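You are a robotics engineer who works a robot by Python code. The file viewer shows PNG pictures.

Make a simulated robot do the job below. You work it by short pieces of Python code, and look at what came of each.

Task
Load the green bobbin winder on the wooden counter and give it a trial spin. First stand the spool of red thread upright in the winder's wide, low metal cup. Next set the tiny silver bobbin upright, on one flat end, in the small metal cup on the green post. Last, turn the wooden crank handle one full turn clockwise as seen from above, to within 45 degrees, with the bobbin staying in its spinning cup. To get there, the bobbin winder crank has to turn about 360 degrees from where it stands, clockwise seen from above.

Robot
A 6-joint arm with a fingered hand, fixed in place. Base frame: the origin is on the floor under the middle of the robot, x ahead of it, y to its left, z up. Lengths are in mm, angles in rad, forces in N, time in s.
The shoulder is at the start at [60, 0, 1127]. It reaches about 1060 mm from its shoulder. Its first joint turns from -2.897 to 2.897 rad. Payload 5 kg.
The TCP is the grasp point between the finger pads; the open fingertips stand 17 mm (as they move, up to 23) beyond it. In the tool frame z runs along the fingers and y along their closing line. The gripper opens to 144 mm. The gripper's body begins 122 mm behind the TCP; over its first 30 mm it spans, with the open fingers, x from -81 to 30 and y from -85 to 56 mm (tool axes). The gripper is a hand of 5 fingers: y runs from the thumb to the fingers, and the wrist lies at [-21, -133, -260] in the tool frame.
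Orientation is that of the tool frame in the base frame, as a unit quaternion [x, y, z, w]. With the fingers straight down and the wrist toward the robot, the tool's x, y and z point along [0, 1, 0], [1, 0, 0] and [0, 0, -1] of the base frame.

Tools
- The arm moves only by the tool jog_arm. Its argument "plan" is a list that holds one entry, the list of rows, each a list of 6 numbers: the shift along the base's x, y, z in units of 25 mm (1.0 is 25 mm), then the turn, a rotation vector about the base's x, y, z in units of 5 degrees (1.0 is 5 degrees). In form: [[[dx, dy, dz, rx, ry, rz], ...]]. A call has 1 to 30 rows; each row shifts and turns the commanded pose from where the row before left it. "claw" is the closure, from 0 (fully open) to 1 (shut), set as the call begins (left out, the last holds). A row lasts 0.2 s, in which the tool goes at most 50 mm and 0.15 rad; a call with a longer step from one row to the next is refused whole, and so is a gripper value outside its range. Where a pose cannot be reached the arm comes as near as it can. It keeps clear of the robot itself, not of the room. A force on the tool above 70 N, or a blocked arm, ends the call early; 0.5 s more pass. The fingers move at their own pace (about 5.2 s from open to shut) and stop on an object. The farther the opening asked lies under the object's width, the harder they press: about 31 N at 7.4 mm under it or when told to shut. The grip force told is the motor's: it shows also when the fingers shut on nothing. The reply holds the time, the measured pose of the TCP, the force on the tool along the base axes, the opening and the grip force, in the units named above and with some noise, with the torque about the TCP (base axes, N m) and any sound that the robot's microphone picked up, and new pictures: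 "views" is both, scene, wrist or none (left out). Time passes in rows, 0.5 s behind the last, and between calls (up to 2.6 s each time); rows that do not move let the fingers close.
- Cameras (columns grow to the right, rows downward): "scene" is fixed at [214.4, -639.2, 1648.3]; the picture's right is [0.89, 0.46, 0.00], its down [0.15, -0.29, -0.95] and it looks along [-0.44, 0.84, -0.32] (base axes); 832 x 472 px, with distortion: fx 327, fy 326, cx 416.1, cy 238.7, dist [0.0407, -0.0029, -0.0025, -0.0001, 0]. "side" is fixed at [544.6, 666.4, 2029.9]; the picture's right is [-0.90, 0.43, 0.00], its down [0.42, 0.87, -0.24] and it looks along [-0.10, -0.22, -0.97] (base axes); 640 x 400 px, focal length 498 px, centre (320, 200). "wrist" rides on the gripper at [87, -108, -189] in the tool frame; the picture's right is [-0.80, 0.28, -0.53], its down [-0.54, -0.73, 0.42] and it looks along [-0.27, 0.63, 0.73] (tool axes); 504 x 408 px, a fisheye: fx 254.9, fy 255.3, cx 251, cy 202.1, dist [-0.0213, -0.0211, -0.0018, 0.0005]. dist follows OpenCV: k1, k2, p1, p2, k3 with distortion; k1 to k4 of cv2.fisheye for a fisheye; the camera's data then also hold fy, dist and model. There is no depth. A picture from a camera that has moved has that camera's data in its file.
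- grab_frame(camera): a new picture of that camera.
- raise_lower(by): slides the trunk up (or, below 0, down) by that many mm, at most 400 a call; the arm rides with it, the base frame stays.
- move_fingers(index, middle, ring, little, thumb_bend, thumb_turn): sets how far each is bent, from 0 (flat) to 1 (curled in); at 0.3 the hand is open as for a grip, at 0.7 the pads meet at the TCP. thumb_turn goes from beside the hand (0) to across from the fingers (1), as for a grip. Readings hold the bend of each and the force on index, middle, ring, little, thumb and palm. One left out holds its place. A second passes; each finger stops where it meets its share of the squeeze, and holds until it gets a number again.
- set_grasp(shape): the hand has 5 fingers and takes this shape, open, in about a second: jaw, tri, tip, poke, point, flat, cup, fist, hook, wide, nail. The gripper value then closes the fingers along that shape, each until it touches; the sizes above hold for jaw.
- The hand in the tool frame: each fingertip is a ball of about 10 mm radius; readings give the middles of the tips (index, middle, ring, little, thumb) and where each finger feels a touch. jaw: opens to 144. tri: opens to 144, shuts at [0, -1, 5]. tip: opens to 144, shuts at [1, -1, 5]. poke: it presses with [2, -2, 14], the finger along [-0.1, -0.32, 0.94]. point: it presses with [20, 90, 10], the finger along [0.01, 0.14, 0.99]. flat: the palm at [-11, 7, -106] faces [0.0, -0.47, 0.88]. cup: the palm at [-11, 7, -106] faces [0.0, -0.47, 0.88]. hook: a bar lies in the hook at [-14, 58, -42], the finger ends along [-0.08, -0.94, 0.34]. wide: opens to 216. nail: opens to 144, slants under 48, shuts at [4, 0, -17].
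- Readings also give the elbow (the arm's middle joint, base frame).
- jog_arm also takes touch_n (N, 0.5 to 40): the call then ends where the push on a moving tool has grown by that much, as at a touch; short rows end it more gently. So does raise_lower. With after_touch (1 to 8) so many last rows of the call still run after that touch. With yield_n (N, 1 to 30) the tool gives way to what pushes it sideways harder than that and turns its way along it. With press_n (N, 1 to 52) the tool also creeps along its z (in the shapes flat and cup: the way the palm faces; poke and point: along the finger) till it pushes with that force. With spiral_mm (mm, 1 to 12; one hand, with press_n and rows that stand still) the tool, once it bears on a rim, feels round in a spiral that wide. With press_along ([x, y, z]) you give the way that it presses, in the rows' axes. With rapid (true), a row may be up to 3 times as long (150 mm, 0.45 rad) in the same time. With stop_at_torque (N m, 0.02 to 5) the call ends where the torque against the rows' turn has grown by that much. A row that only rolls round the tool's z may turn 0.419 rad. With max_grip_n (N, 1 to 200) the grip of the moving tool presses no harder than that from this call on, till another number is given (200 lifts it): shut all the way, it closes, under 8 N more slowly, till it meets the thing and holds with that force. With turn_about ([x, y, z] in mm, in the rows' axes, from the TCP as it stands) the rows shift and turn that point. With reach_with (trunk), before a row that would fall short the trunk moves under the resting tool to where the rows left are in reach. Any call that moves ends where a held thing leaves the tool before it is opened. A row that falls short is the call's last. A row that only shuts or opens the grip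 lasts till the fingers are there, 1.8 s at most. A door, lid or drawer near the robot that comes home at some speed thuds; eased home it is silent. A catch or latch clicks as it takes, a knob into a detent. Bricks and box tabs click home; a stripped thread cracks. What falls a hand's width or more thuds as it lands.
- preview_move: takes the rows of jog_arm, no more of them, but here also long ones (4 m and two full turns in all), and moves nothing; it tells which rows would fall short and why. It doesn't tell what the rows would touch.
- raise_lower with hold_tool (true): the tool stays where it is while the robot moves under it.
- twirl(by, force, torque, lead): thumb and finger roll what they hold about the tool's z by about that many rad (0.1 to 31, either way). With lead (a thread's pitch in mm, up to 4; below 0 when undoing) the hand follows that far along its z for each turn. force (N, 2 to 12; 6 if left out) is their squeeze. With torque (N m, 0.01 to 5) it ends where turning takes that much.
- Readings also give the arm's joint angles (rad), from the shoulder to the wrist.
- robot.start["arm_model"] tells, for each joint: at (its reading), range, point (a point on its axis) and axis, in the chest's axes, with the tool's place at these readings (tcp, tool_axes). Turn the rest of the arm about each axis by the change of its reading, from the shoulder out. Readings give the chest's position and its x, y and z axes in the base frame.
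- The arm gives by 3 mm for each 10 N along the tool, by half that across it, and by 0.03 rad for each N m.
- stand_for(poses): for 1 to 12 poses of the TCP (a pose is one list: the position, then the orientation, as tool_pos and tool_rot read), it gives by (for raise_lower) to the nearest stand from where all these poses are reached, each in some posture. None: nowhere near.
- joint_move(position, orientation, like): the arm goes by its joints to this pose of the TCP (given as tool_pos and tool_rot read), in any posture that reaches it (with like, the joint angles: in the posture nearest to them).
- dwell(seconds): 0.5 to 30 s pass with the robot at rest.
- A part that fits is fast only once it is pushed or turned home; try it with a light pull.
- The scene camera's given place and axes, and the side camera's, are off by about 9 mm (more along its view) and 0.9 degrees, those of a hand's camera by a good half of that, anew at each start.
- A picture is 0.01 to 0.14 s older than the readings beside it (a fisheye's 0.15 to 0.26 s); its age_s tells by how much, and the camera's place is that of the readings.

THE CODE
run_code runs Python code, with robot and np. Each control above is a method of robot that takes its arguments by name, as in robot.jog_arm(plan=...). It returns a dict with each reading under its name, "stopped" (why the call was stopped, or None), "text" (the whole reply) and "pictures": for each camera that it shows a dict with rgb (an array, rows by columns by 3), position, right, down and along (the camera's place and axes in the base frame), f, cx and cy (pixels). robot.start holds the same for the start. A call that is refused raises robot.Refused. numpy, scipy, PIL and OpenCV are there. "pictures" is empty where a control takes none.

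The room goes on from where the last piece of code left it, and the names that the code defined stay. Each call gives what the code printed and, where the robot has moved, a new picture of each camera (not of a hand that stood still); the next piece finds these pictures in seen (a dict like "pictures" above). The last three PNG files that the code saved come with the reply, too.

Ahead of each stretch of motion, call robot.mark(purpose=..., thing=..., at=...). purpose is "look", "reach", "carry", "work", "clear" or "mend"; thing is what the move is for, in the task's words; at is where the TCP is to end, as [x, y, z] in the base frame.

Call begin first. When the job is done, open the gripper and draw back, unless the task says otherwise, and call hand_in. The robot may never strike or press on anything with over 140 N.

Request:
begin()

```text
The code runs in /workdir/runs/start0.
t: 0.0
tool_pos: [251.9, 381.2, 1327.8]
tool_rot: [0.707, 0.707, 0.0, 0.001]
contact_force: [-0.1, -0.6, -0.3]
torque: [0.0, -0.02, 0.02]
gripper_width: 143.8
finger_force: 0.1
shape: jaw
bend: [0.3, 0.3, 0.3, 0.3, 0.3, 0.97]
finger forces: [0.0, 0.0, 0.0, 0.1, 0.0, 0.0]
fingertips: [[9.3, 80.8, 4.9], [-16.7, 82.1, 5.7], [-38.5, 83.2, 0.4], [-61.8, 80.4, -26.8], [-0.9, -82.7, 3.2]]
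joint angles: [-1.408, -0.209, 0.0, 1.611, -1.281, 1.965, 0.698]
elbow: [54.1, -38.3, 1480.0]
trunk travel left (down, up): [-536.0, 54.0]
chest position: [-0.4, 1.2, 1126.7]
chest axes: [[1.0, -0.0002, 0.0001], [0.0002, 1.0, -0.0012], [-0.0001, 0.0012, 1.0]]
at 0 s; pictures: scene, wrist, side
```

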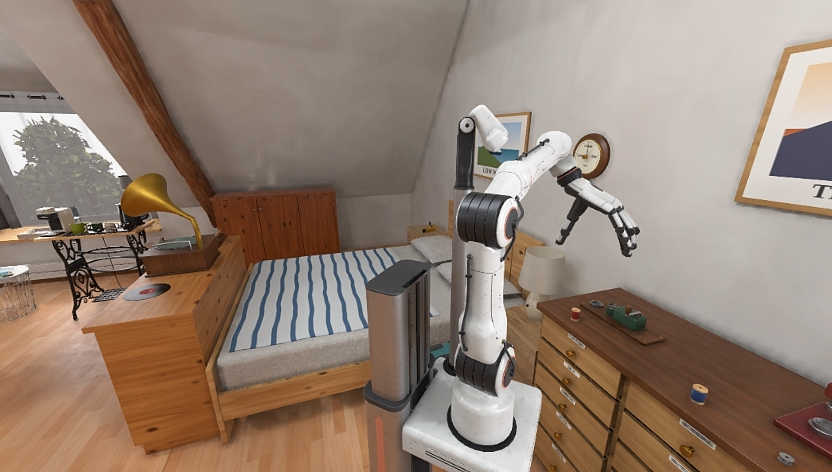

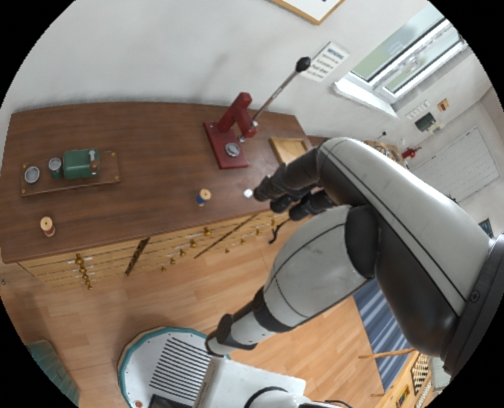

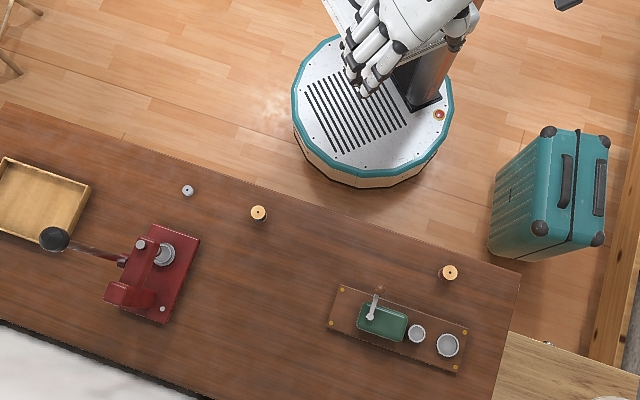

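```python
import cv2, json
from PIL import Image
S=robot.start
print(S.keys())
print(S['arm_model'])
for k,p in S['pictures'].items():
    print(k,{a:b for a,b in p.items() if a!='rgb'})
def crop(p,x0,y0,x1,y1,s,name):
    im=Image.fromarray(np.asarray(p['rgb']).astype(np.uint8)).crop((x0,y0,x1,y1)).resize(((x1-x0)*s,(y1-y0)*s),Image.BICUBIC); im.save(name)
P=S['pictures']
crop(P['scene'],550,280,730,420,6,'a.png')
crop(P['side'],320,250,490,390,6,'b.png')
crop(P['wrist'],10,130,270,260,5,'c.png')
```

```text
dict_keys(['stopped', 'text', 't', 'tool_pos', 'tool_rot', 'contact_force', 'torque', 'gripper_width', 'finger_force', 'shape', 'bend', 'finger forces', 'fingertips', 'joint angles', 'elbow', 'trunk travel left (down, up)', 'chest position', 'chest axes', 'pictures', 'arm_model'])
{'at': [-1.409, -0.20857, 0.0, 1.61076, -1.28037, 1.96594, 0.69726], 'range': [[-2.86234, 2.86234], [-1.46608, 2.05949], [0.0, 0.0], [0.03491, 2.56563], [-2.86234, 2.86234], [-2.86234, 2.86234], [-3.00197, 3.00197]], 'point': [[60.1, -1.1, -171.4], [60.1, -1.3, 0.2], [56.6, -23.1, 104.0], [54.6, -36.3, 354.4], [74.3, 84.9, 415.1], [118.6, 356.3, 462.2], [160.8, 356.4, 406.3]], 'axis': [[-0.0001, 0.0012, -1.0], [-0.987, 0.161, 0.0003], [0.0, 0.0, 0.0], [-0.987, 0.161, 0.0003], [0.1588, 0.9728, 0.1689], [-0.143, 0.6648, -0.7332], [0.6017, 0.0009, -0.7987]], 'slides': [False, False, False, False, False, False, False], 'tcp': [251.9, 377.9, 202.0], 'tool_axes': [[0.0003, 1.0, 0.0013], [1.0, -0.0003, -0.0002], [-0.0002, 0.0014, -1.0]]}
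scene {'position': array([ 214.4, -639.2, 1648.3]), 'right': array([0.8878, 0.4603, 0.    ]), 'down': array([ 0.1484, -0.2863, -0.9466]), 'along': array([-0.4357,  0.8403, -0.3225]), 'f': 327.0, 'cx': 416.1, 'cy': 238.7, 'fy': 326.0, 'dist': array([ 0.0407, -0.0029, -0.0025, -0.0001,  0.    ]), 'model': 'radial', 'age_s': 0.044}
wrist {'position': array([ 143.2,  468.4, 1517.1]), 'right': array([ 0.2843, -0.7955,  0.5351]), 'down': array([-0.7258, -0.5433, -0.422 ]), 'along': array([ 0.6264, -0.2684, -0.7318]), 'f': 254.9, 'cx': 251.0, 'cy': 202.1, 'fy': 255.3, 'dist': array([-0.0213, -0.0211, -0.0018,  0.0005]), 'model': 'fisheye', 'age_s': 0.237}
side {'position': array([ 544.6,  666.4, 2029.9]), 'right': array([-0.9015,  0.4329,  0.    ]), 'down': array([ 0.42  ,  0.8747, -0.2419]), 'along': array([-0.1047, -0.2181, -0.9703]), 'f': 497.9, 'cx': 320.0, 'cy': 200.0, 'age_s': 0.017}
at 0 s; pictures: a.png, b.png, c.png
```

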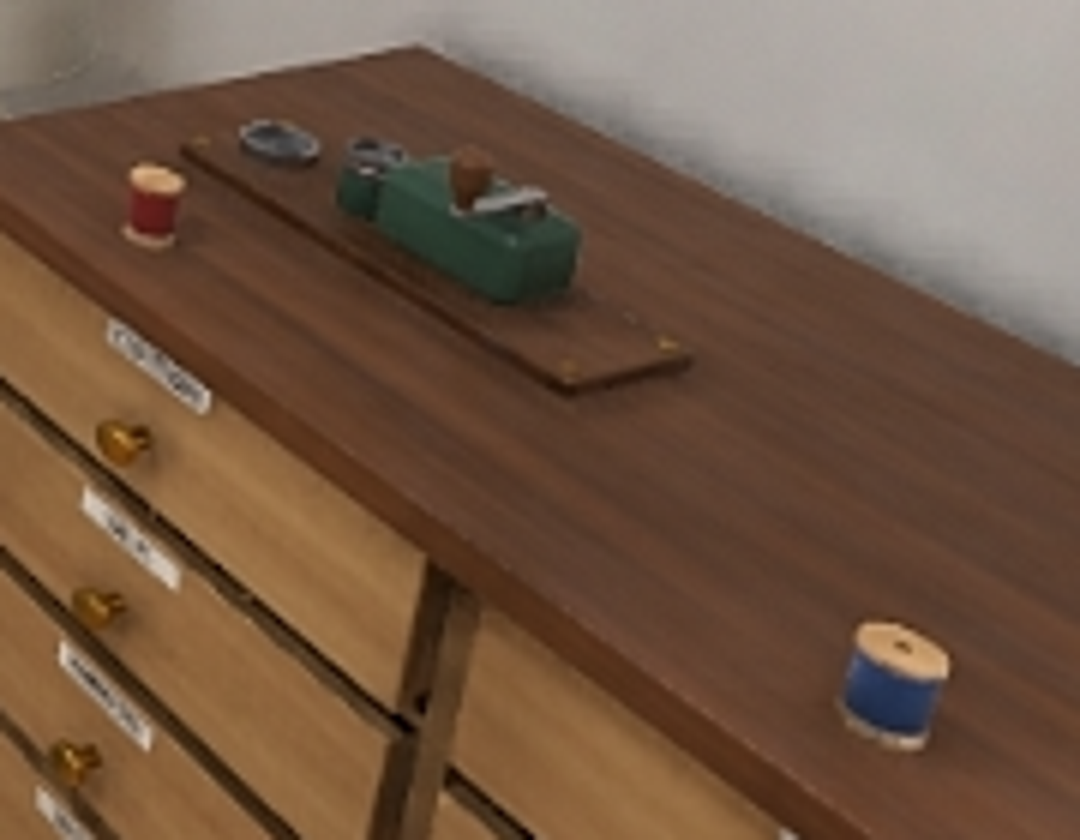

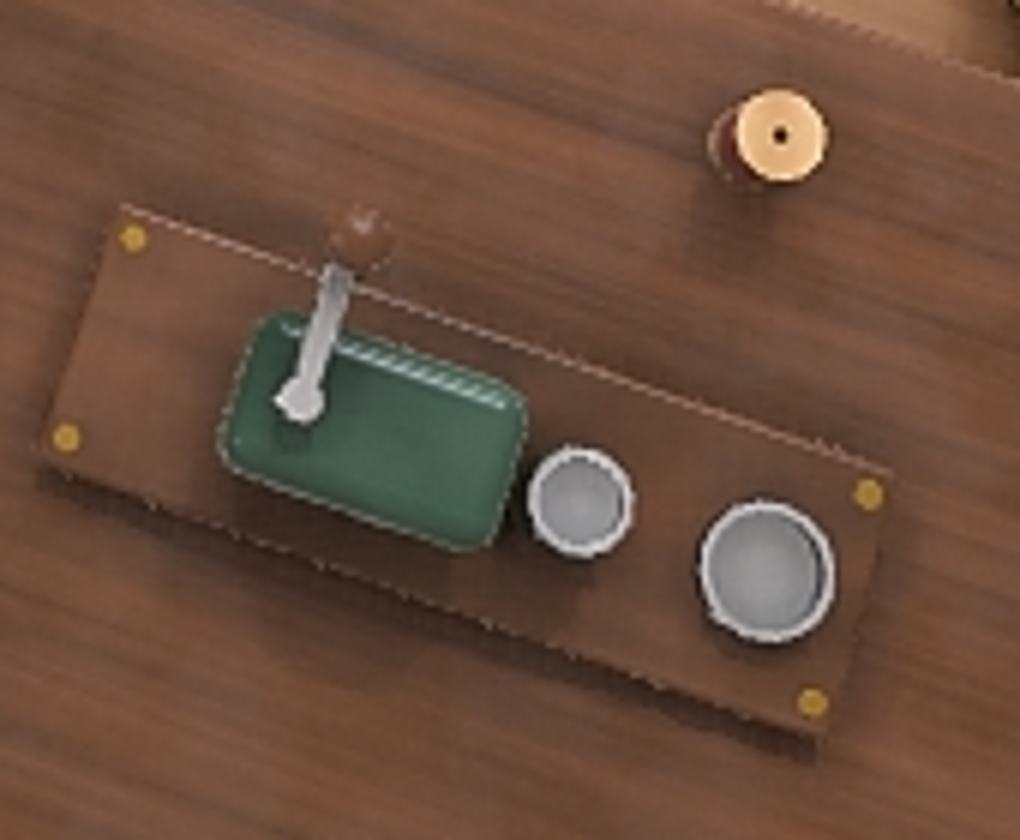

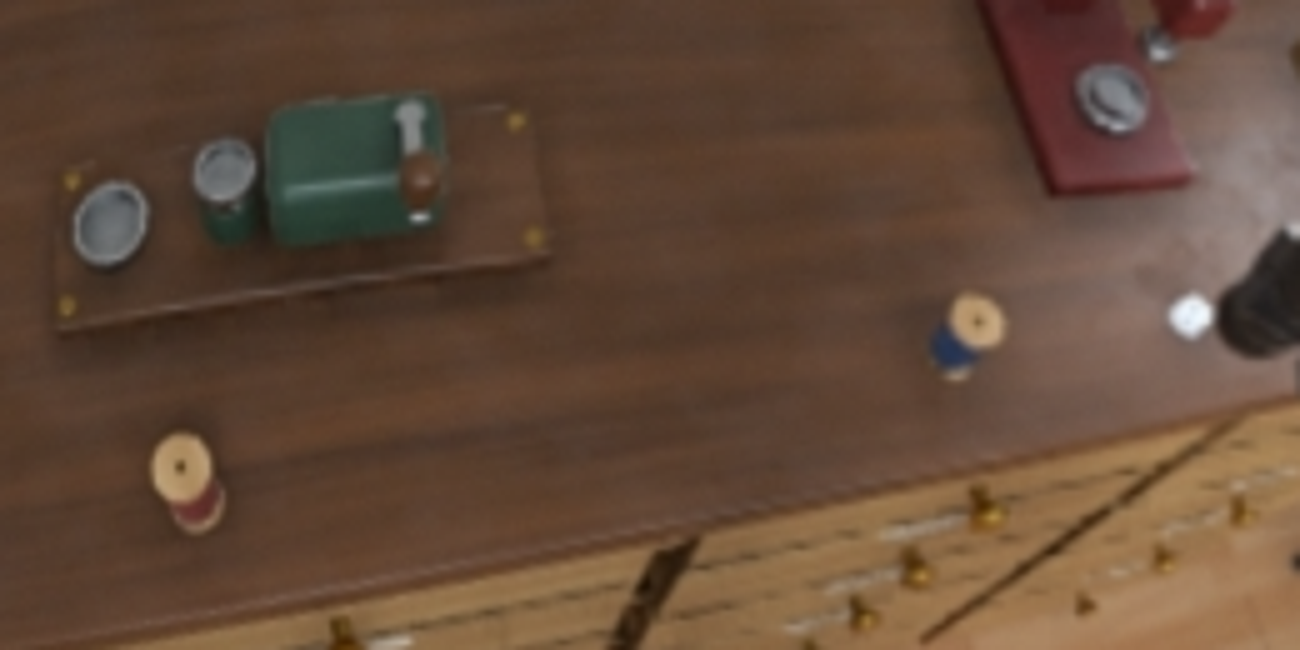

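```python
def avg(cam,n=6):
    fr=[]
    for i in range(n):
        r=robot.grab_frame(camera=cam); fr.append(r['pictures'][cam])
    p=dict(fr[-1]); p['rgb']=np.mean([np.asarray(f['rgb']).astype(float) for f in fr],0)
    for k in ['position','right','down','along']: p[k]=np.mean([f[k] for f in fr],0)
    return p,r
A0={}
for c in ['scene','side','wrist']:
    A0[c],r=avg(c,5)
print(r['text'])
crop(A0['scene'],740,400,832,472,10,'a.png')
crop(A0['side'],160,170,280,240,10,'b.png')
crop(A0['scene'],560,285,680,355,10,'c.png')
```

```text
taken
at 0 s; pictures: a.png, b.png, c.png
```

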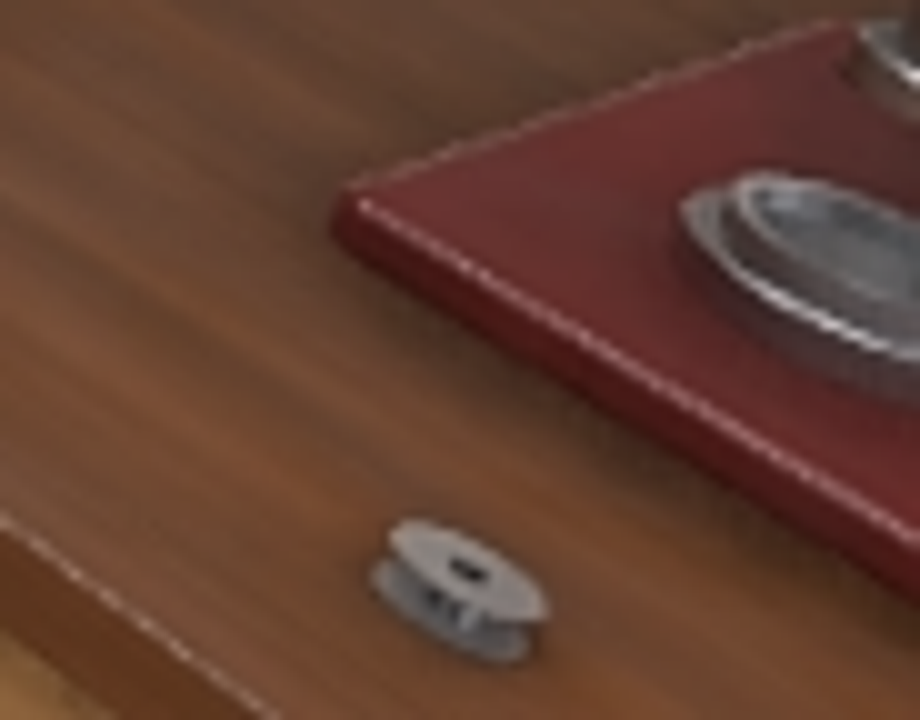

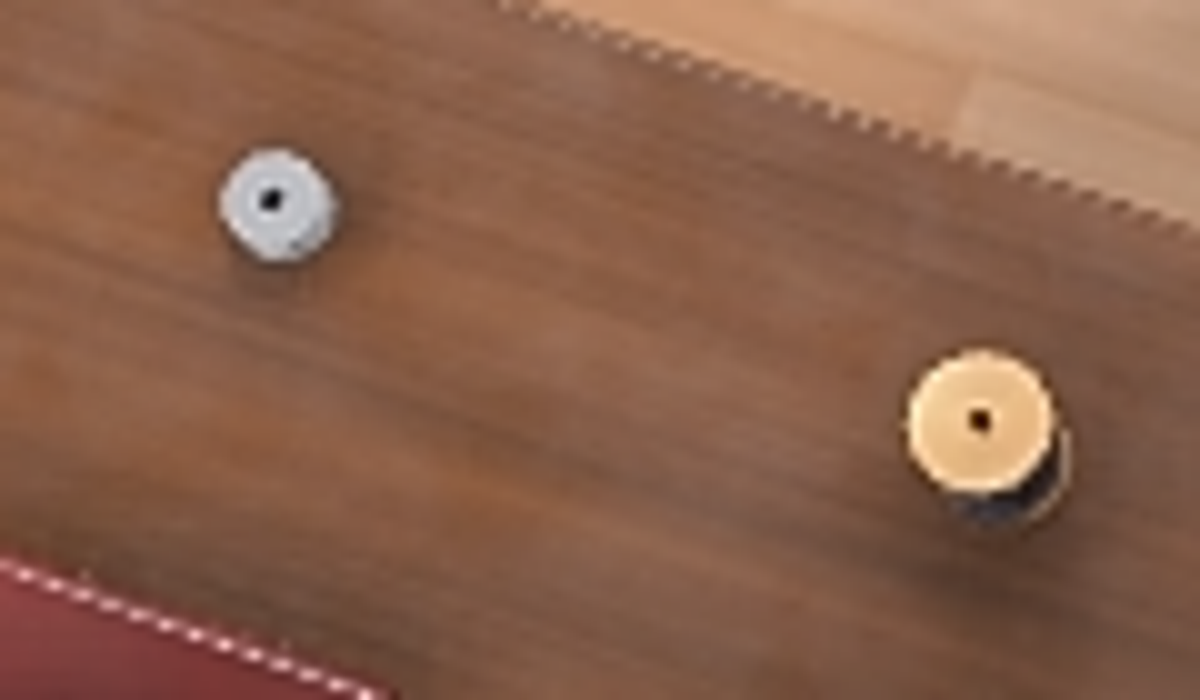

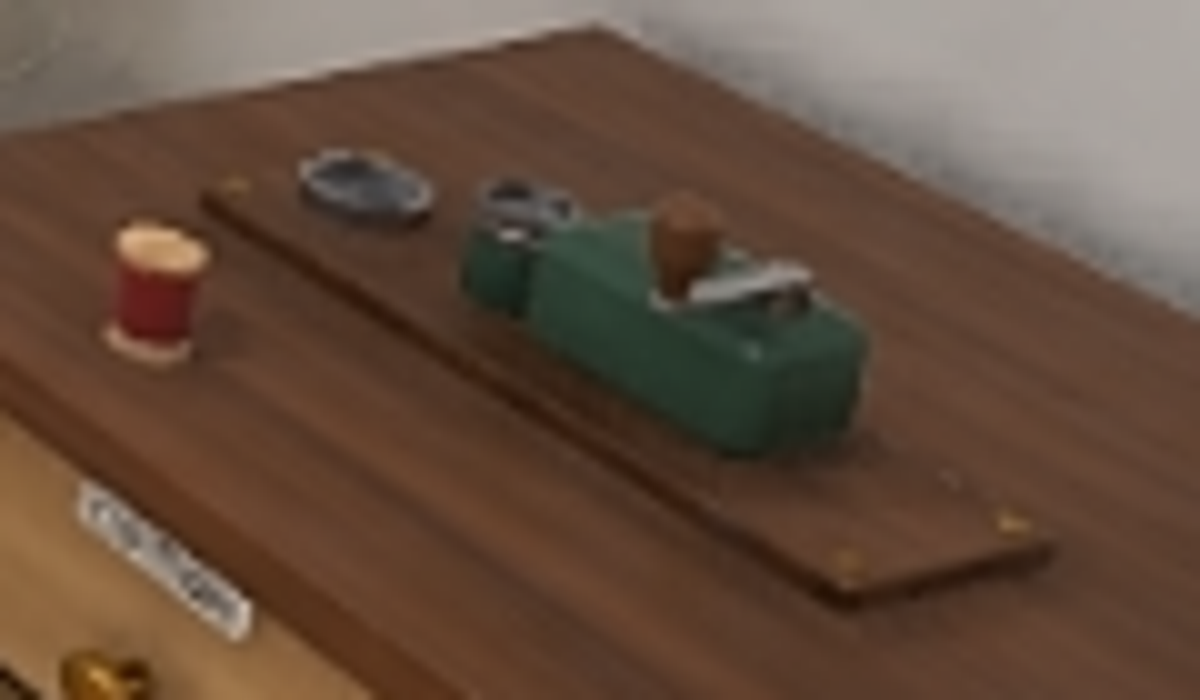

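```python
from scipy.spatial.transform import Rotation as Rot
from scipy.optimize import least_squares
np.set_printoptions(precision=2,suppress=True,linewidth=160)
def camR(p):
    M=np.array([p['right'],p['down'],p['along']],float).T
    U,_,Vt=np.linalg.svd(M); return U@Vt
def pose(p,d=None):
    R=camR(p); t=np.array(p['position'],float)
    if d is not None:
        t=t+R@d[:3]; R=R@Rot.from_rotvec(d[3:6]).as_matrix()
    return R,t
def proj(p,X,d=None):
    R,t=pose(p,d); X=np.asarray(X,float); q=(np.atleast_2d(X)-t)@R
    m=p.get('model'); fx=p['f']; fy=p.get('fy',fx)
    if m=='fisheye':
        r=np.hypot(q[:,0],q[:,1]); th=np.arctan2(r,q[:,2]); k=p['dist']
        td=th*(1+k[0]*th**2+k[1]*th**4+k[2]*th**6+k[3]*th**8)
        x=q[:,0]/r*td; y=q[:,1]/r*td
    else:
        x=q[:,0]/q[:,2]; y=q[:,1]/q[:,2]
        if m=='radial':
            k1,k2,p1,p2,k3=p['dist']; r2=x*x+y*y; f=1+k1*r2+k2*r2**2+k3*r2**3
            x,y=x*f+2*p1*x*y+p2*(r2+2*x*x), y*f+p1*(r2+2*y*y)+2*p2*x*y
    o=np.c_[fx*x+p['cx'],fy*y+p['cy']]
    return o[0] if X.ndim==1 else o
def onz(p,uv,z,d=None):
    R,t=pose(p,d)
    v=R@np.array([(uv[0]-p['cx'])/p['f'],(uv[1]-p['cy'])/p['f'],1]); x0=(t+v*(z-t[2])/v[2])[:2]
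    s=least_squares(lambda x:proj(p,[x[0],x[1],z],d)-uv,x0); return np.r_[s.x,z]
def tri(obs,x0=(300,500,950)):
    s=least_squares(lambda x:np.concatenate([proj(p,x,d)-uv for p,uv,d in obs]),x0); return s.x,s.fun
def cv(x0,y0,s,u,v): return np.array([x0+u/s,y0+v/s])
sc=lambda u,v:cv(560,285,10,u,v); sd=lambda u,v:cv(320,250,6,u,v); wr=lambda u,v:cv(10,130,5,u,v)
F={
'red':{'scene':sc(162,248),'side':sd(780,135),'w0':wr(181,466)},
'blue':{'scene':cv(550,280,6,903,648),'side':cv(160,170,10,980,420),'w0':wr(978,321)},
'bob':{'scene':cv(740,400,10,468,570),'side':cv(160,170,10,272,200),'w0':wr(1192,314)},
's1':{'scene':sc(233,186),'side':sd(868,494),'w0':wr(67,305)},
's2':{'side':sd(812,703),'w0':wr(72,181)},
's3':{'scene':sc(847,563),'side':sd(133,238),'w0':wr(534,238)},
's4':{'scene':sc(1012,522),'side':sd(66,437),'w0':wr(516,121)},
'cupW':{'scene':sc(366,182),'side':sd(767,572),'w0':wr(110,223)},
'cupS':{'scene':sc(527,200),'side':sd(580,502),'w0':wr(225,169)},
'hub':{'scene':sc(788,273),'side':sd(300,401),'w0':wr(410,114)},
'knob':{'scene':sc(689,205),'side':sd(361,234),'w0':wr(422,172)},
}
PIC={'scene':A0['scene'],'side':A0['side'],'w0':A0['wrist']}
for k,o in F.items():
    x,f=tri([(PIC[c],uv,None) for c,uv in o.items()]); print(k,x,f)
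def BA(F,PIC,extra=None,verbose=True):
    names=list(F); X0=[tri([(PIC[c],uv,None) for c,uv in F[k].items()])[0] for k in names]
    ws=[c for c in PIC if c.startswith('w')]
    def unpack(v):
        D={'scene':v[0:6],'side':v[6:12],'wrist':v[12:18]}
        for i,c in enumerate(ws): D[c]=v[12:18]+v[18+6*i:24+6*i]
        n=18+6*len(ws); X={k:v[n+3*i:n+3*i+3] for i,k in enumerate(names)}
        return D,X
    sg=np.r_[5,5,8,[0.009]*3]
    def res(v):
        D,X=unpack(v); r=[v[0:6]/sg,v[6:12]/sg,v[12:18]/(sg*.55)]
        for i,c in enumerate(ws): r.append(v[18+6*i:24+6*i]/np.r_[.5,.5,.5,.0015,.0015,.0015])
        for k in names:
            for c,uv in F[k].items(): r.append((proj(PIC[c],X[k],D[c])-uv)/(0.3 if k not in('knob',) else 0.7))
        zs=np.array([X[k][2] for k in ['s1','s2','s3','s4']]); r.append((zs-zs.mean())/0.2)
        r.append([(X['red'][2]-X['blue'][2])/0.5])
        if extra: r.append(extra(D,X))
        return np.concatenate(r)
    s=least_squares(res,np.r_[np.zeros(18+6*len(ws)),np.ravel(X0)],x_scale='jac'); D,X=unpack(s.x)
    C=np.linalg.inv(s.jac.T@s.jac); sdv=np.sqrt(np.diag(C)); n=18+6*len(ws)
    if verbose:
        print('cost',s.cost)
        for c in D: print(c,D[c][:3],np.degrees(D[c][3:]))
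        for i,k in enumerate(names): print(k,X[k],'sd',sdv[n+3*i:n+3*i+3],{c:tuple(np.round(proj(PIC[c],X[k],D[c])-uv,1).tolist()) for c,uv in F[k].items()})
    return D,X
D,X=BA(F,PIC)
crop(A0['side'],320,0,490,120,7,'a.png')
crop(A0['scene'],540,160,660,270,8,'b.png')
crop(A0['wrist'],180,120,400,380,4,'c.png')
```

```text
red [244.78 690.89 947.47] [-1.45 -0.29 -0.06  0.29  0.81 -0.45]
blue [565.57 390.07 948.89] [-1.67  0.5  -0.3   0.87  1.67 -0.82]
bob [693.81 263.31 917.91] [-1.87  0.87 -0.83  0.96  2.31 -1.46]
s1 [270.7  817.18 917.03] [-1.35 -0.04 -0.16  0.09  0.53 -0.55]
s2 [322.44 872.08 911.93] [0.16 0.04 0.28 0.02]
s3 [468.82 621.99 917.29] [-1.54  0.43  0.11  0.4   1.21 -0.82]
s4 [522.07 675.2  918.4 ] [-1.64  0.57  0.14  0.44  1.4  -0.88]
cupW [318.51 823.53 926.95] [-1.6   0.33 -0.1   0.01  0.57 -0.87]
cupS [371.65 770.83 959.34] [-1.21  0.52  0.17  0.04  0.7  -0.78]
hub [446.16 698.28 986.37] [-1.55  0.63  0.26  0.3   1.19 -0.85]
knob [ 406.08  657.86 1023.06] [-1.74  1.11  0.58  0.18  1.3  -1.26]
cost 5.927492174876143
scene [-0.51  0.79 -1.9 ] [ 0.25 -0.09  0.63]
side [2.2  1.62 3.95] [-0.2  -0.06 -0.08]
wrist [ 0.74 -0.48 -0.45] [ 0.04 -0.02  0.11]
w0 [ 0.77 -0.49 -0.45] [ 0.04 -0.02  0.12]
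red [244.88 694.76 942.64] sd [3.91 4.53 5.78] {'scene': (-0.1, -0.2), 'side': (0.0, 0.1), 'w0': (0.2, 0.1)}
blue [565.25 392.74 942.67] sd [4.36 3.86 5.76] {'scene': (0.2, -0.1), 'side': (-0.1, -0.0), 'w0': (-0.2, 0.2)}
bob [692.88 265.82 909.53] sd [4.99 4.11 6.02] {'scene': (-0.1, 0.1), 'side': (0.0, 0.0), 'w0': (0.1, -0.2)}
s1 [270.81 821.61 912.36] sd [4.13 5.33 6.28] {'scene': (-0.0, -0.1), 'side': (-0.1, 0.1), 'w0': (0.0, 0.2)}
s2 [323.73 875.23 912.34] sd [4.23 5.68 6.28] {'side': (0.0, -0.1), 'w0': (-0.1, -0.2)}
s3 [469.07 625.56 912.34] sd [4.19 4.36 6.28] {'scene': (0.2, -0.1), 'side': (0.1, -0.1), 'w0': (-0.1, -0.0)}
s4 [522.55 679.22 912.38] sd [4.4  4.63 6.28] {'scene': (0.0, 0.1), 'side': (0.0, 0.1), 'w0': (0.1, 0.2)}
cupW [318.78 827.82 922.77] sd [4.12 5.35 6.37] {'scene': (-0.2, 0.1), 'side': (-0.1, -0.0), 'w0': (-0.0, -0.1)}
cupS [372.1  774.86 955.25] sd [4.04 4.93 6.04] {'scene': (0.2, 0.1), 'side': (0.1, -0.1), 'w0': (-0.1, -0.0)}
hub [446.75 701.96 982.19] sd [4.05 4.48 5.77] {'scene': (-0.1, 0.0), 'side': (0.0, 0.0), 'w0': (0.1, -0.0)}
knob [ 406.77  661.25 1019.18] sd [3.95 4.3  5.71] {'scene': (-0.3, 0.6), 'side': (0.3, -0.1), 'w0': (0.2, -0.5)}
at 0 s; pictures: a.png, b.png, c.png
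```

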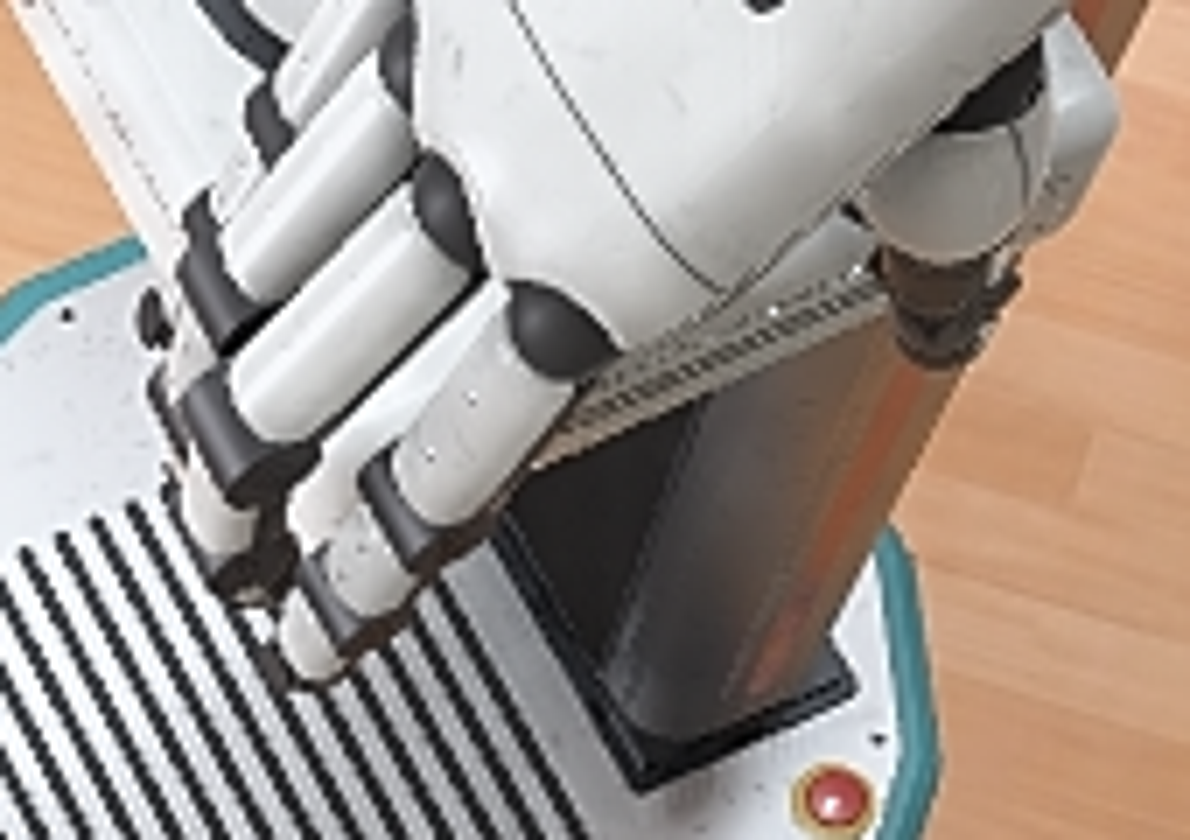

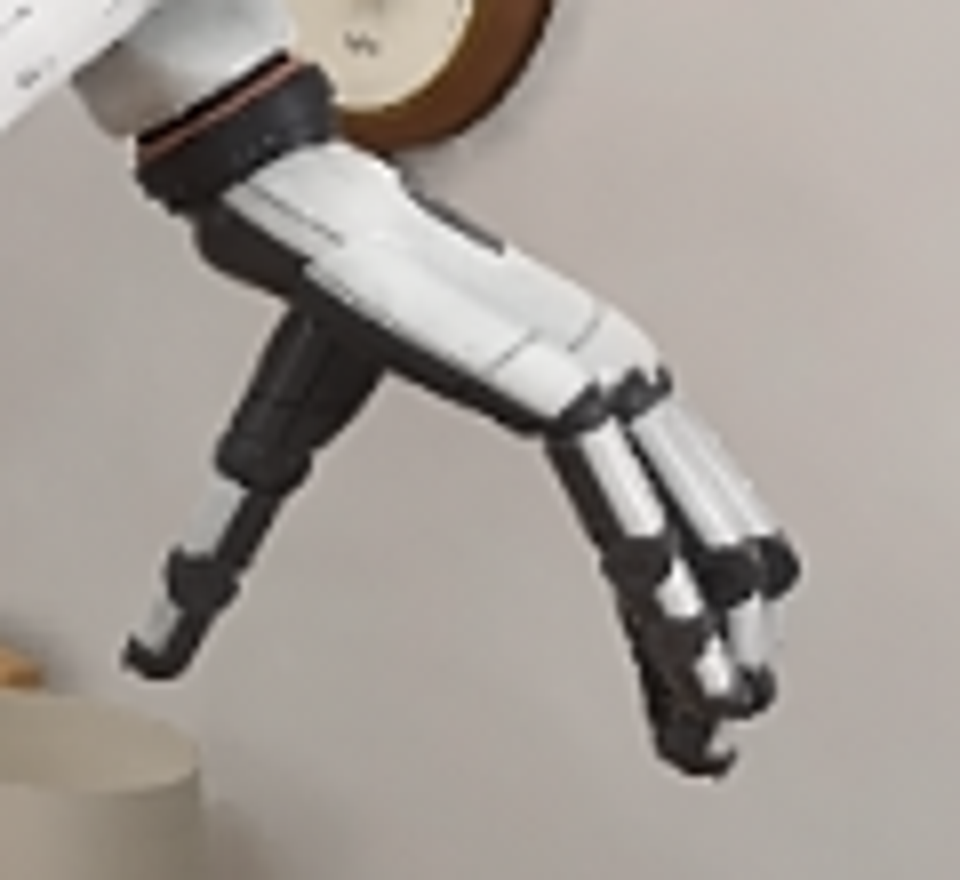

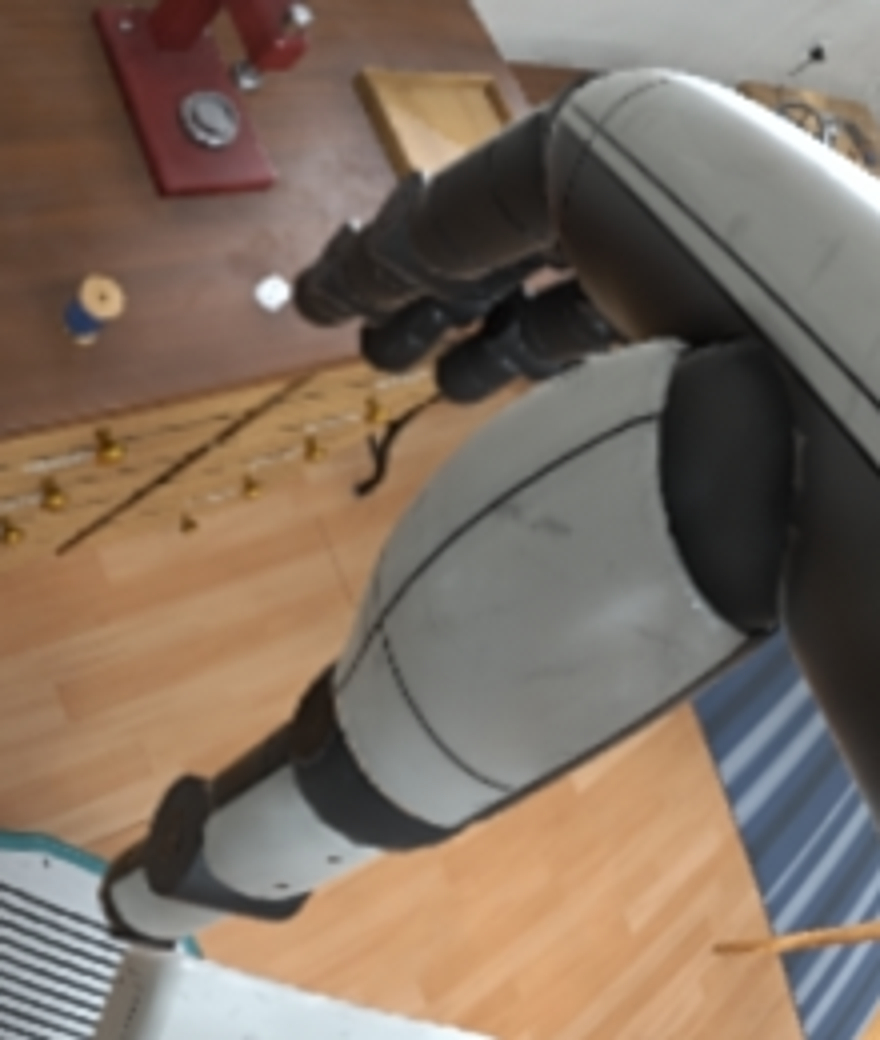

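```python
U=(X['s3']-X['s1']+X['s4']-X['s2']); U[2]=0; U/=np.linalg.norm(U); V=np.array([-U[1],U[0],0]); print(U,V)
def wc(x): d=np.asarray(x)-X['cupS']; return np.array([d@U,d@V,x[2]])
for k in X: print(k,wc(X[k]))
def circ(c,r,n=48):
    a=np.linspace(0,2*np.pi,n+1); return np.asarray(c)+np.c_[r*np.cos(a),r*np.sin(a),0*a]
def overlay(p,d,curves,box,s,name,gam=1.0):
    x0,y0,x1,y1=[int(b) for b in box]
    rgb=(255*(np.asarray(p['rgb'])/255.)**gam).astype(np.uint8)
    im=np.array(Image.fromarray(rgb).crop((x0,y0,x1,y1)).resize(((x1-x0)*s,(y1-y0)*s),Image.BICUBIC))
    cols=[(255,255,0),(0,255,255),(255,0,255),(0,255,0),(255,128,0)]
    for i,c in enumerate(curves):
        uv=(np.atleast_2d(proj(p,np.asarray(c),d))-[x0,y0])*s
        if len(uv)==1: cv2.drawMarker(im,tuple(int(a) for a in uv[0]),cols[i%5],cv2.MARKER_CROSS,10,1)
        else: cv2.polylines(im,[np.round(uv*16).astype(np.int32)],False,cols[i%5],1,cv2.LINE_AA,4)
    Image.fromarray(im).save(name)
def W(u,v,z): return np.r_[(X['cupS']+u*U+v*V)[:2],z]
def rect(u0,u1,v0,v1,z): return np.array([W(u0,v0,z),W(u1,v0,z),W(u1,v1,z),W(u0,v1,z),W(u0,v0,z)])
Z=np.array([0,0,1.])
cur=[circ(X['red'],16),circ(X['red']-44*Z,16),circ(X['cupW'],24),circ(X['cupS'],18.5),rect(23,123,-31,31,966),rect(23,123,-31,31,911),circ(X['knob']-6*Z,11),circ(X['cupW']-11*Z,24),circ(X['cupS']-10*Z,18.5)]
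overlay(PIC['scene'],D['scene'],cur,(560,285,680,355),10,'a.png',.7)
overlay(PIC['side'],D['side'],cur,(340,255,480,375),8,'b.png')
overlay(PIC['w0'],D['w0'],cur,(10,135,130,245),9,'c.png',.7)
print('back edge',wc(onz(PIC['side'],np.array([185,398]),899,D['side'])),'front',wc(onz(PIC['side'],np.array([520,273]),899,D['side'])))
print('press ball',tri([(PIC['side'],np.array([54,239]),D['side']),(PIC['w0'],np.array([303.5,64.5]),D['w0'])],(800,300,1100)))
print('press corner',onz(PIC['side'],np.array([152,224]),912,D['side']),onz(PIC['side'],np.array([200,239]),912,D['side']))
def Ryaw(deg):
    a=np.radians(deg); y=np.array([np.cos(a),np.sin(a),0]); z=-Z; return np.c_[np.cross(y,z),y,z]
def Q(deg): return Rot.from_matrix(Ryaw(deg)).as_quat().tolist()
for yaw in (30,45,60):
    print(yaw,robot.stand_for(poses=[[245,695,935]+Q(yaw),[319,828,950]+Q(yaw),[693,266,915]+Q(yaw),[372,775,970]+Q(yaw),[490,745,1010]+Q(yaw)])['text'])
```

```text
[ 0.71 -0.7   0.  ] [0.7  0.71 0.  ]
red [ -34.25 -146.38  942.64]
blue [ 405.91 -136.21  942.67]
bob [ 585.91 -136.84  909.53]
s1 [-104.92  -37.9   912.36]
s2 [-104.94   37.43  912.34]
s3 [173.9  -38.11 912.34]
s4 [174.25  37.65 912.38]
cupW [-75.15   0.22 922.77]
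cupS [  0.     0.   955.25]
hub [104.34   0.57 982.19]
knob [ 104.49  -56.48 1019.18]
back edge [417.19 285.32 899.  ] front [-192.51 -204.59  899.  ]
press ball (array([ 842.72,  393.61, 1306.3 ]), array([0.  , 0.01, 0.01, 0.01]))
press corner [794.81 306.53 912.  ] [709.3  385.68 912.  ]
30 by: None
45 by: None
60 by: None
at 0 s; pictures: scene, wrist, side, a.png, b.png, c.png
```

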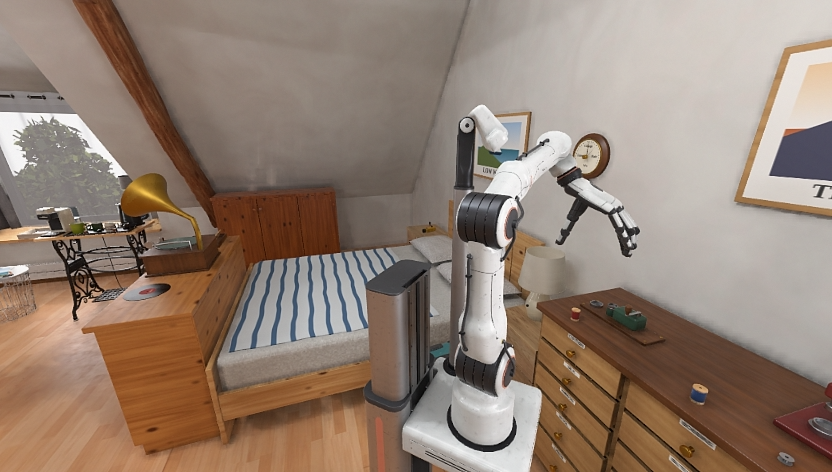

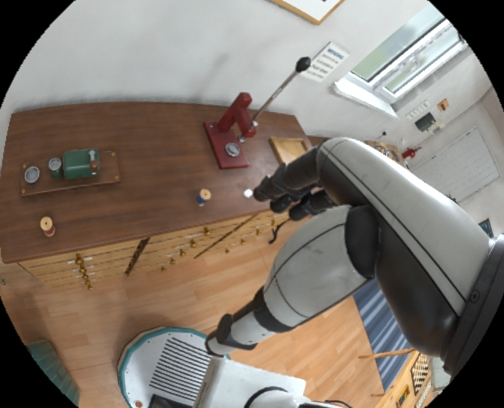

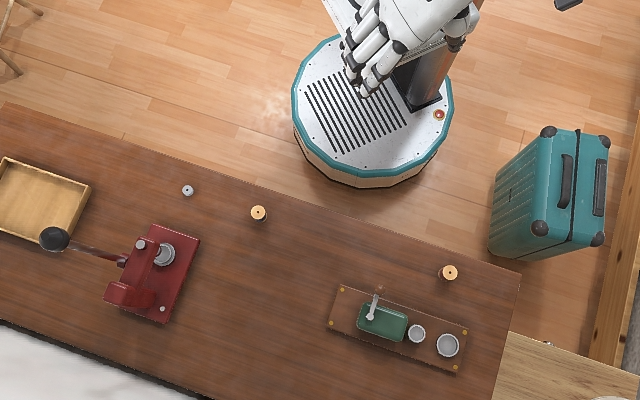

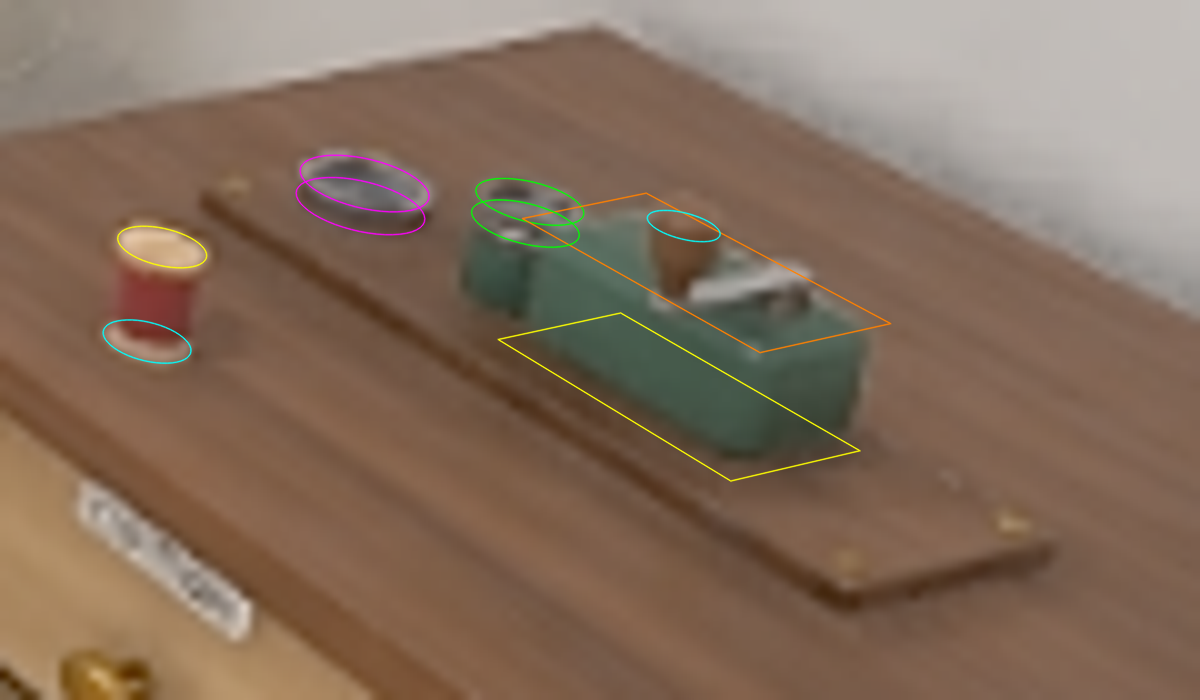

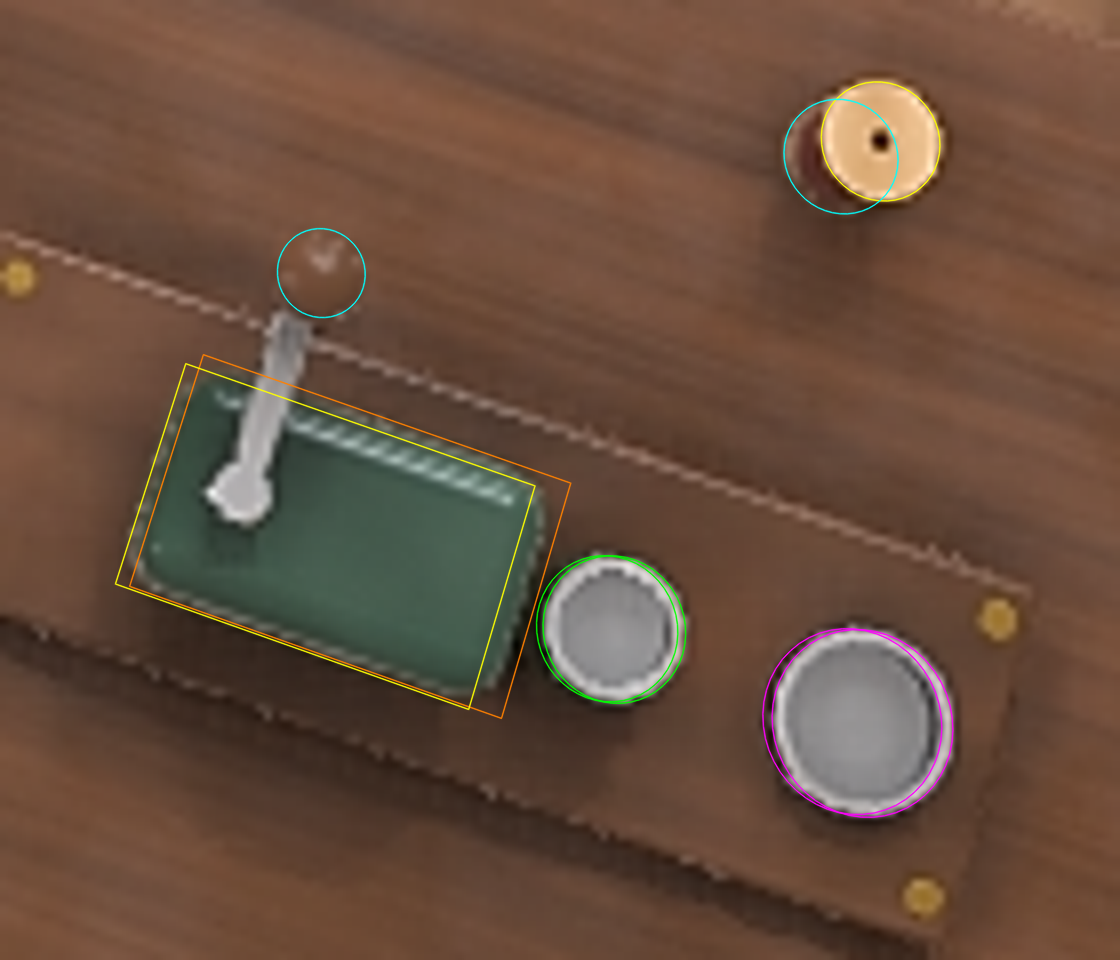

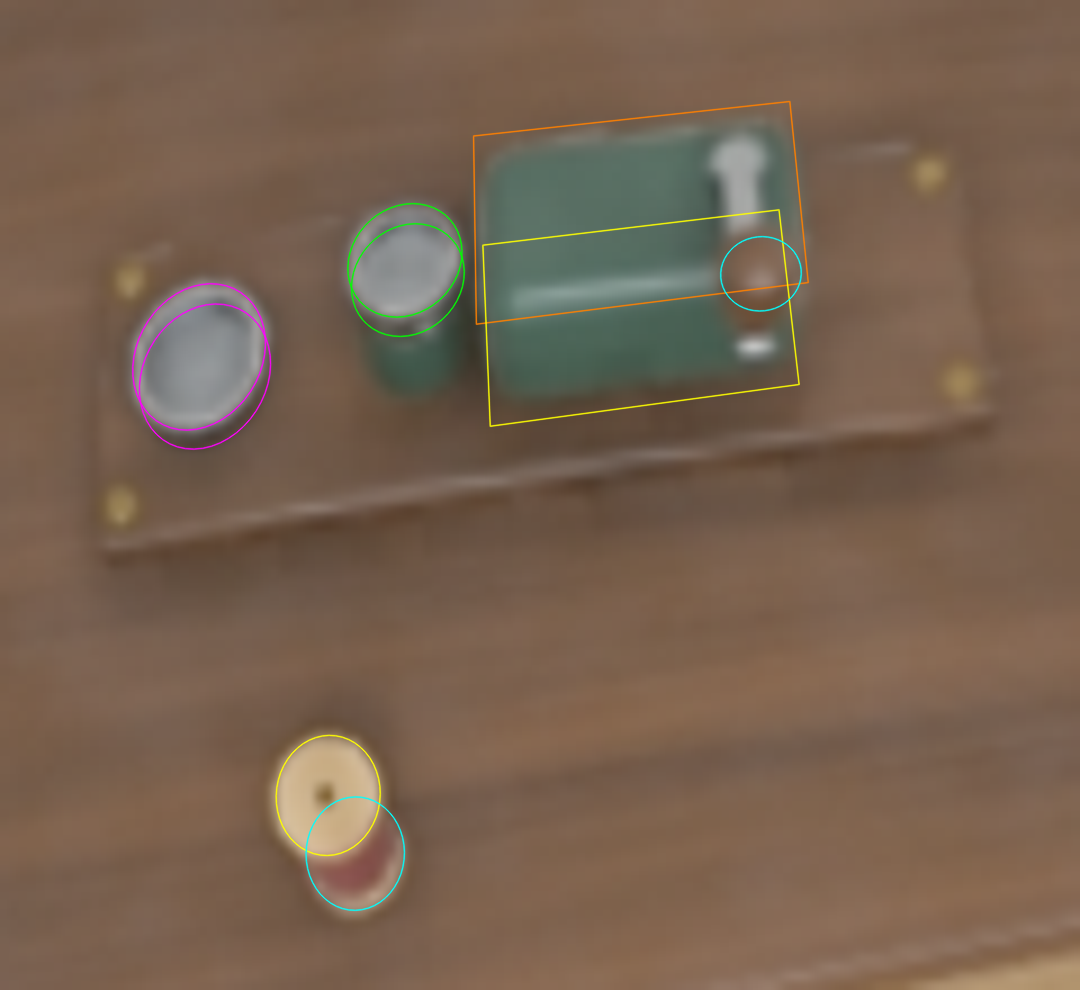

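```python
AM=S['arm_model']; q0=np.array(AM['at']); rng=np.array(AM['range'])
def fk(q,chest=np.array([0,0,1126.7])):
    R=np.eye(3); t=np.zeros(3); pts=[]
    for i in range(7):
        a=np.array(AM['axis'][i]); p=np.array(AM['point'][i]); pts.append(R@p+t+chest)
        if np.linalg.norm(a)<.5: continue
        Ri=Rot.from_rotvec(a/np.linalg.norm(a)*(q[i]-q0[i])).as_matrix()
        t=R@(p-Ri@p)+t; R=R@Ri
    return R@np.array(AM['tcp'])+t+chest, R@np.array(AM['tool_axes']).T, pts
idx=[0,1,3,4,5,6]
def ik(p,R,qi=None,cz=1126.7):
    qi=q0 if qi is None else np.array(qi)
    def f(v):
        q=np.zeros(7); q[idx]=v; a,b,_=fk(q,np.array([0,0,cz])); return np.r_[a-p,300*Rot.from_matrix(b@R.T).as_rotvec()]
    s=least_squares(f,np.clip(qi[idx],rng[idx,0]+1e-4,rng[idx,1]-1e-4),bounds=(rng[idx,0],rng[idx,1])); q=np.zeros(7); q[idx]=s.x; return q,np.linalg.norm(s.fun)
T={'spool':[245,695,935],'cupW':[319,828,950],'cupWup':[319,828,1000],'bob':[693,266,915],'cupS':[372,775,970],'crankfar':[476,752,1010]}
for yaw in (45,60,75):
    for k,p in T.items():
        q,e=ik(np.array(p),Ryaw(yaw)); print(yaw,k,q,round(e,1),robot.stand_for(poses=[p+Q(yaw)])['text'])
```

```text
45 spool [-1.39  0.61  0.    1.56 -0.89  0.63  1.  ] 0.0 by: 0.0
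45 cupW [-1.33  1.1   0.    0.68 -0.69  0.98  0.48] 0.0 by: None
45 cupWup [-1.33  1.08  0.    0.59 -0.69  1.1   0.39] 0.0 by: None
45 bob [-0.28  0.59  0.    1.65  0.64  0.5  -1.27] 0.0 by: 0.0
45 cupS [-1.24  0.91  0.    0.96 -0.63  0.83  0.47] 0.0 by: 0.0
45 crankfar [-1.09  0.98  0.    0.74 -0.5   0.95  0.17] 0.0 by: None
60 spool [-1.34  0.59  0.    1.6  -0.6   0.43  0.59] 0.0 by: 0.0
60 cupW [-1.28  1.05  0.    0.76 -0.43  0.83  0.13] 0.0 by: None
60 cupWup [-1.28  1.02  0.    0.69 -0.44  0.94  0.07] 0.0 by: None
60 bob [-0.24  0.65  0.    1.54  0.63  0.74 -1.6 ] 0.0 by: 0.0
60 cupS [-1.19  0.89  0.    1.   -0.33  0.72  0.04] 0.0 by: 0.0
60 crankfar [-1.04  0.98  0.    0.74 -0.23  0.91 -0.25] 0.0 by: None
75 spool [-1.28  0.59  0.    1.59 -0.03  0.36 -0.18] 0.0 by: 0.0
75 cupW [-1.23  1.07  0.    0.73 -0.14  0.82 -0.33] 0.0 by: None
75 cupWup [-1.23  1.04  0.    0.65 -0.18  0.94 -0.35] 0.0 by: None
75 bob [-0.21  0.73  0.    1.4   0.53  0.99 -1.86] 0.0 by: 0.0
75 cupS [-1.14  0.91  0.    0.95 -0.02  0.75 -0.47] 0.0 by: 0.0
75 crankfar [-1.    1.05  0.    0.62 -0.03  1.02 -0.69] 0.0 by: None
at 0 s; pictures: scene, wrist, side
```

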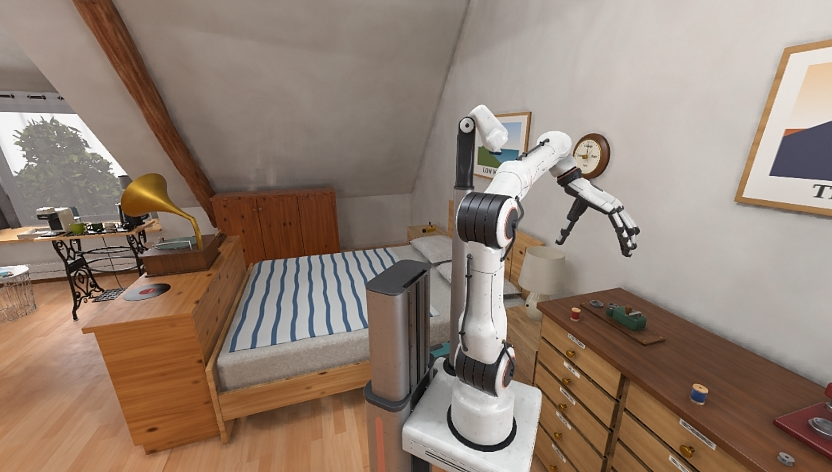

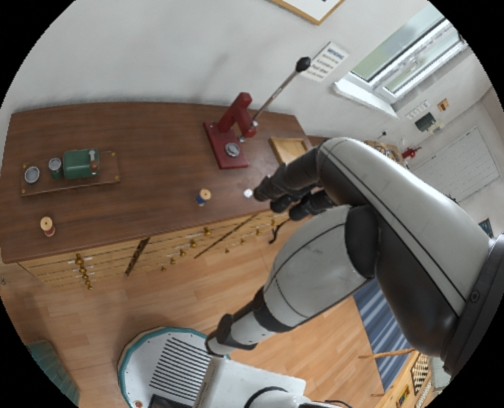

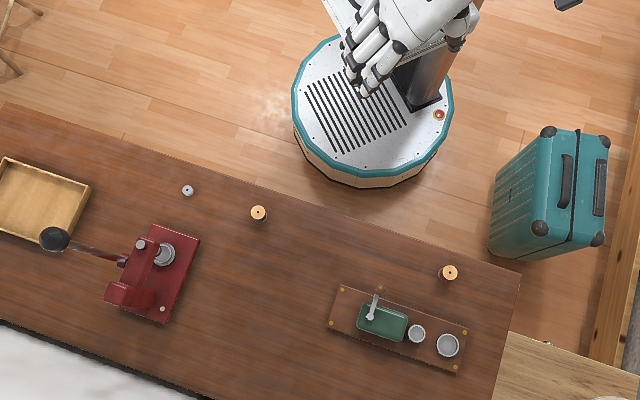

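```python
p0=np.array(S['tool_pos']); R0=Rot.from_quat(S['tool_rot']).as_matrix()
def row(pa,Ra,pb,Rb): return np.r_[(np.array(pb)-pa)/25,np.degrees(Rot.from_matrix(Rb@Ra.T).as_rotvec())/5].tolist()
def prev(wps,pa=None,Ra=None):
    pa=p0 if pa is None else pa; Ra=R0 if Ra is None else Ra; rows=[]
    for p,R in wps: rows.append(row(pa,Ra,p,R)); pa=np.array(p,float); Ra=R
    return robot.preview_move(plan=[rows])['text']
for yaw in (45,60):
    R=Ryaw(yaw)
    print(yaw,prev([([245,695,1020],R),([245,695,935],R),([245,695,980],R),([319,828,980],R),([319,828,947],R),([319,828,1000],R),([300,650,1100],R),([693,266,1020],R),([693,266,915],R),([372,775,1050],R),([372,775,970],R),([407,661,1010],R),([476,752,1010],R)]))
```

```text
45 every row is in reach
fingertips at the last pose, as now bent (base frame): [[527.0, 814.0, 1006.0], [545.0, 797.0, 1005.0], [562.0, 781.0, 1011.0], [576.0, 764.0, 1037.0], [417.0, 692.0, 1008.0]]
60 every row is in reach
fingertips at the last pose, as now bent (base frame): [[509.0, 825.0, 1006.0], [531.0, 813.0, 1005.0], [551.0, 803.0, 1011.0], [569.0, 789.0, 1037.0], [434.0, 678.0, 1008.0]]
at 0 s; pictures: scene, wrist, side
```

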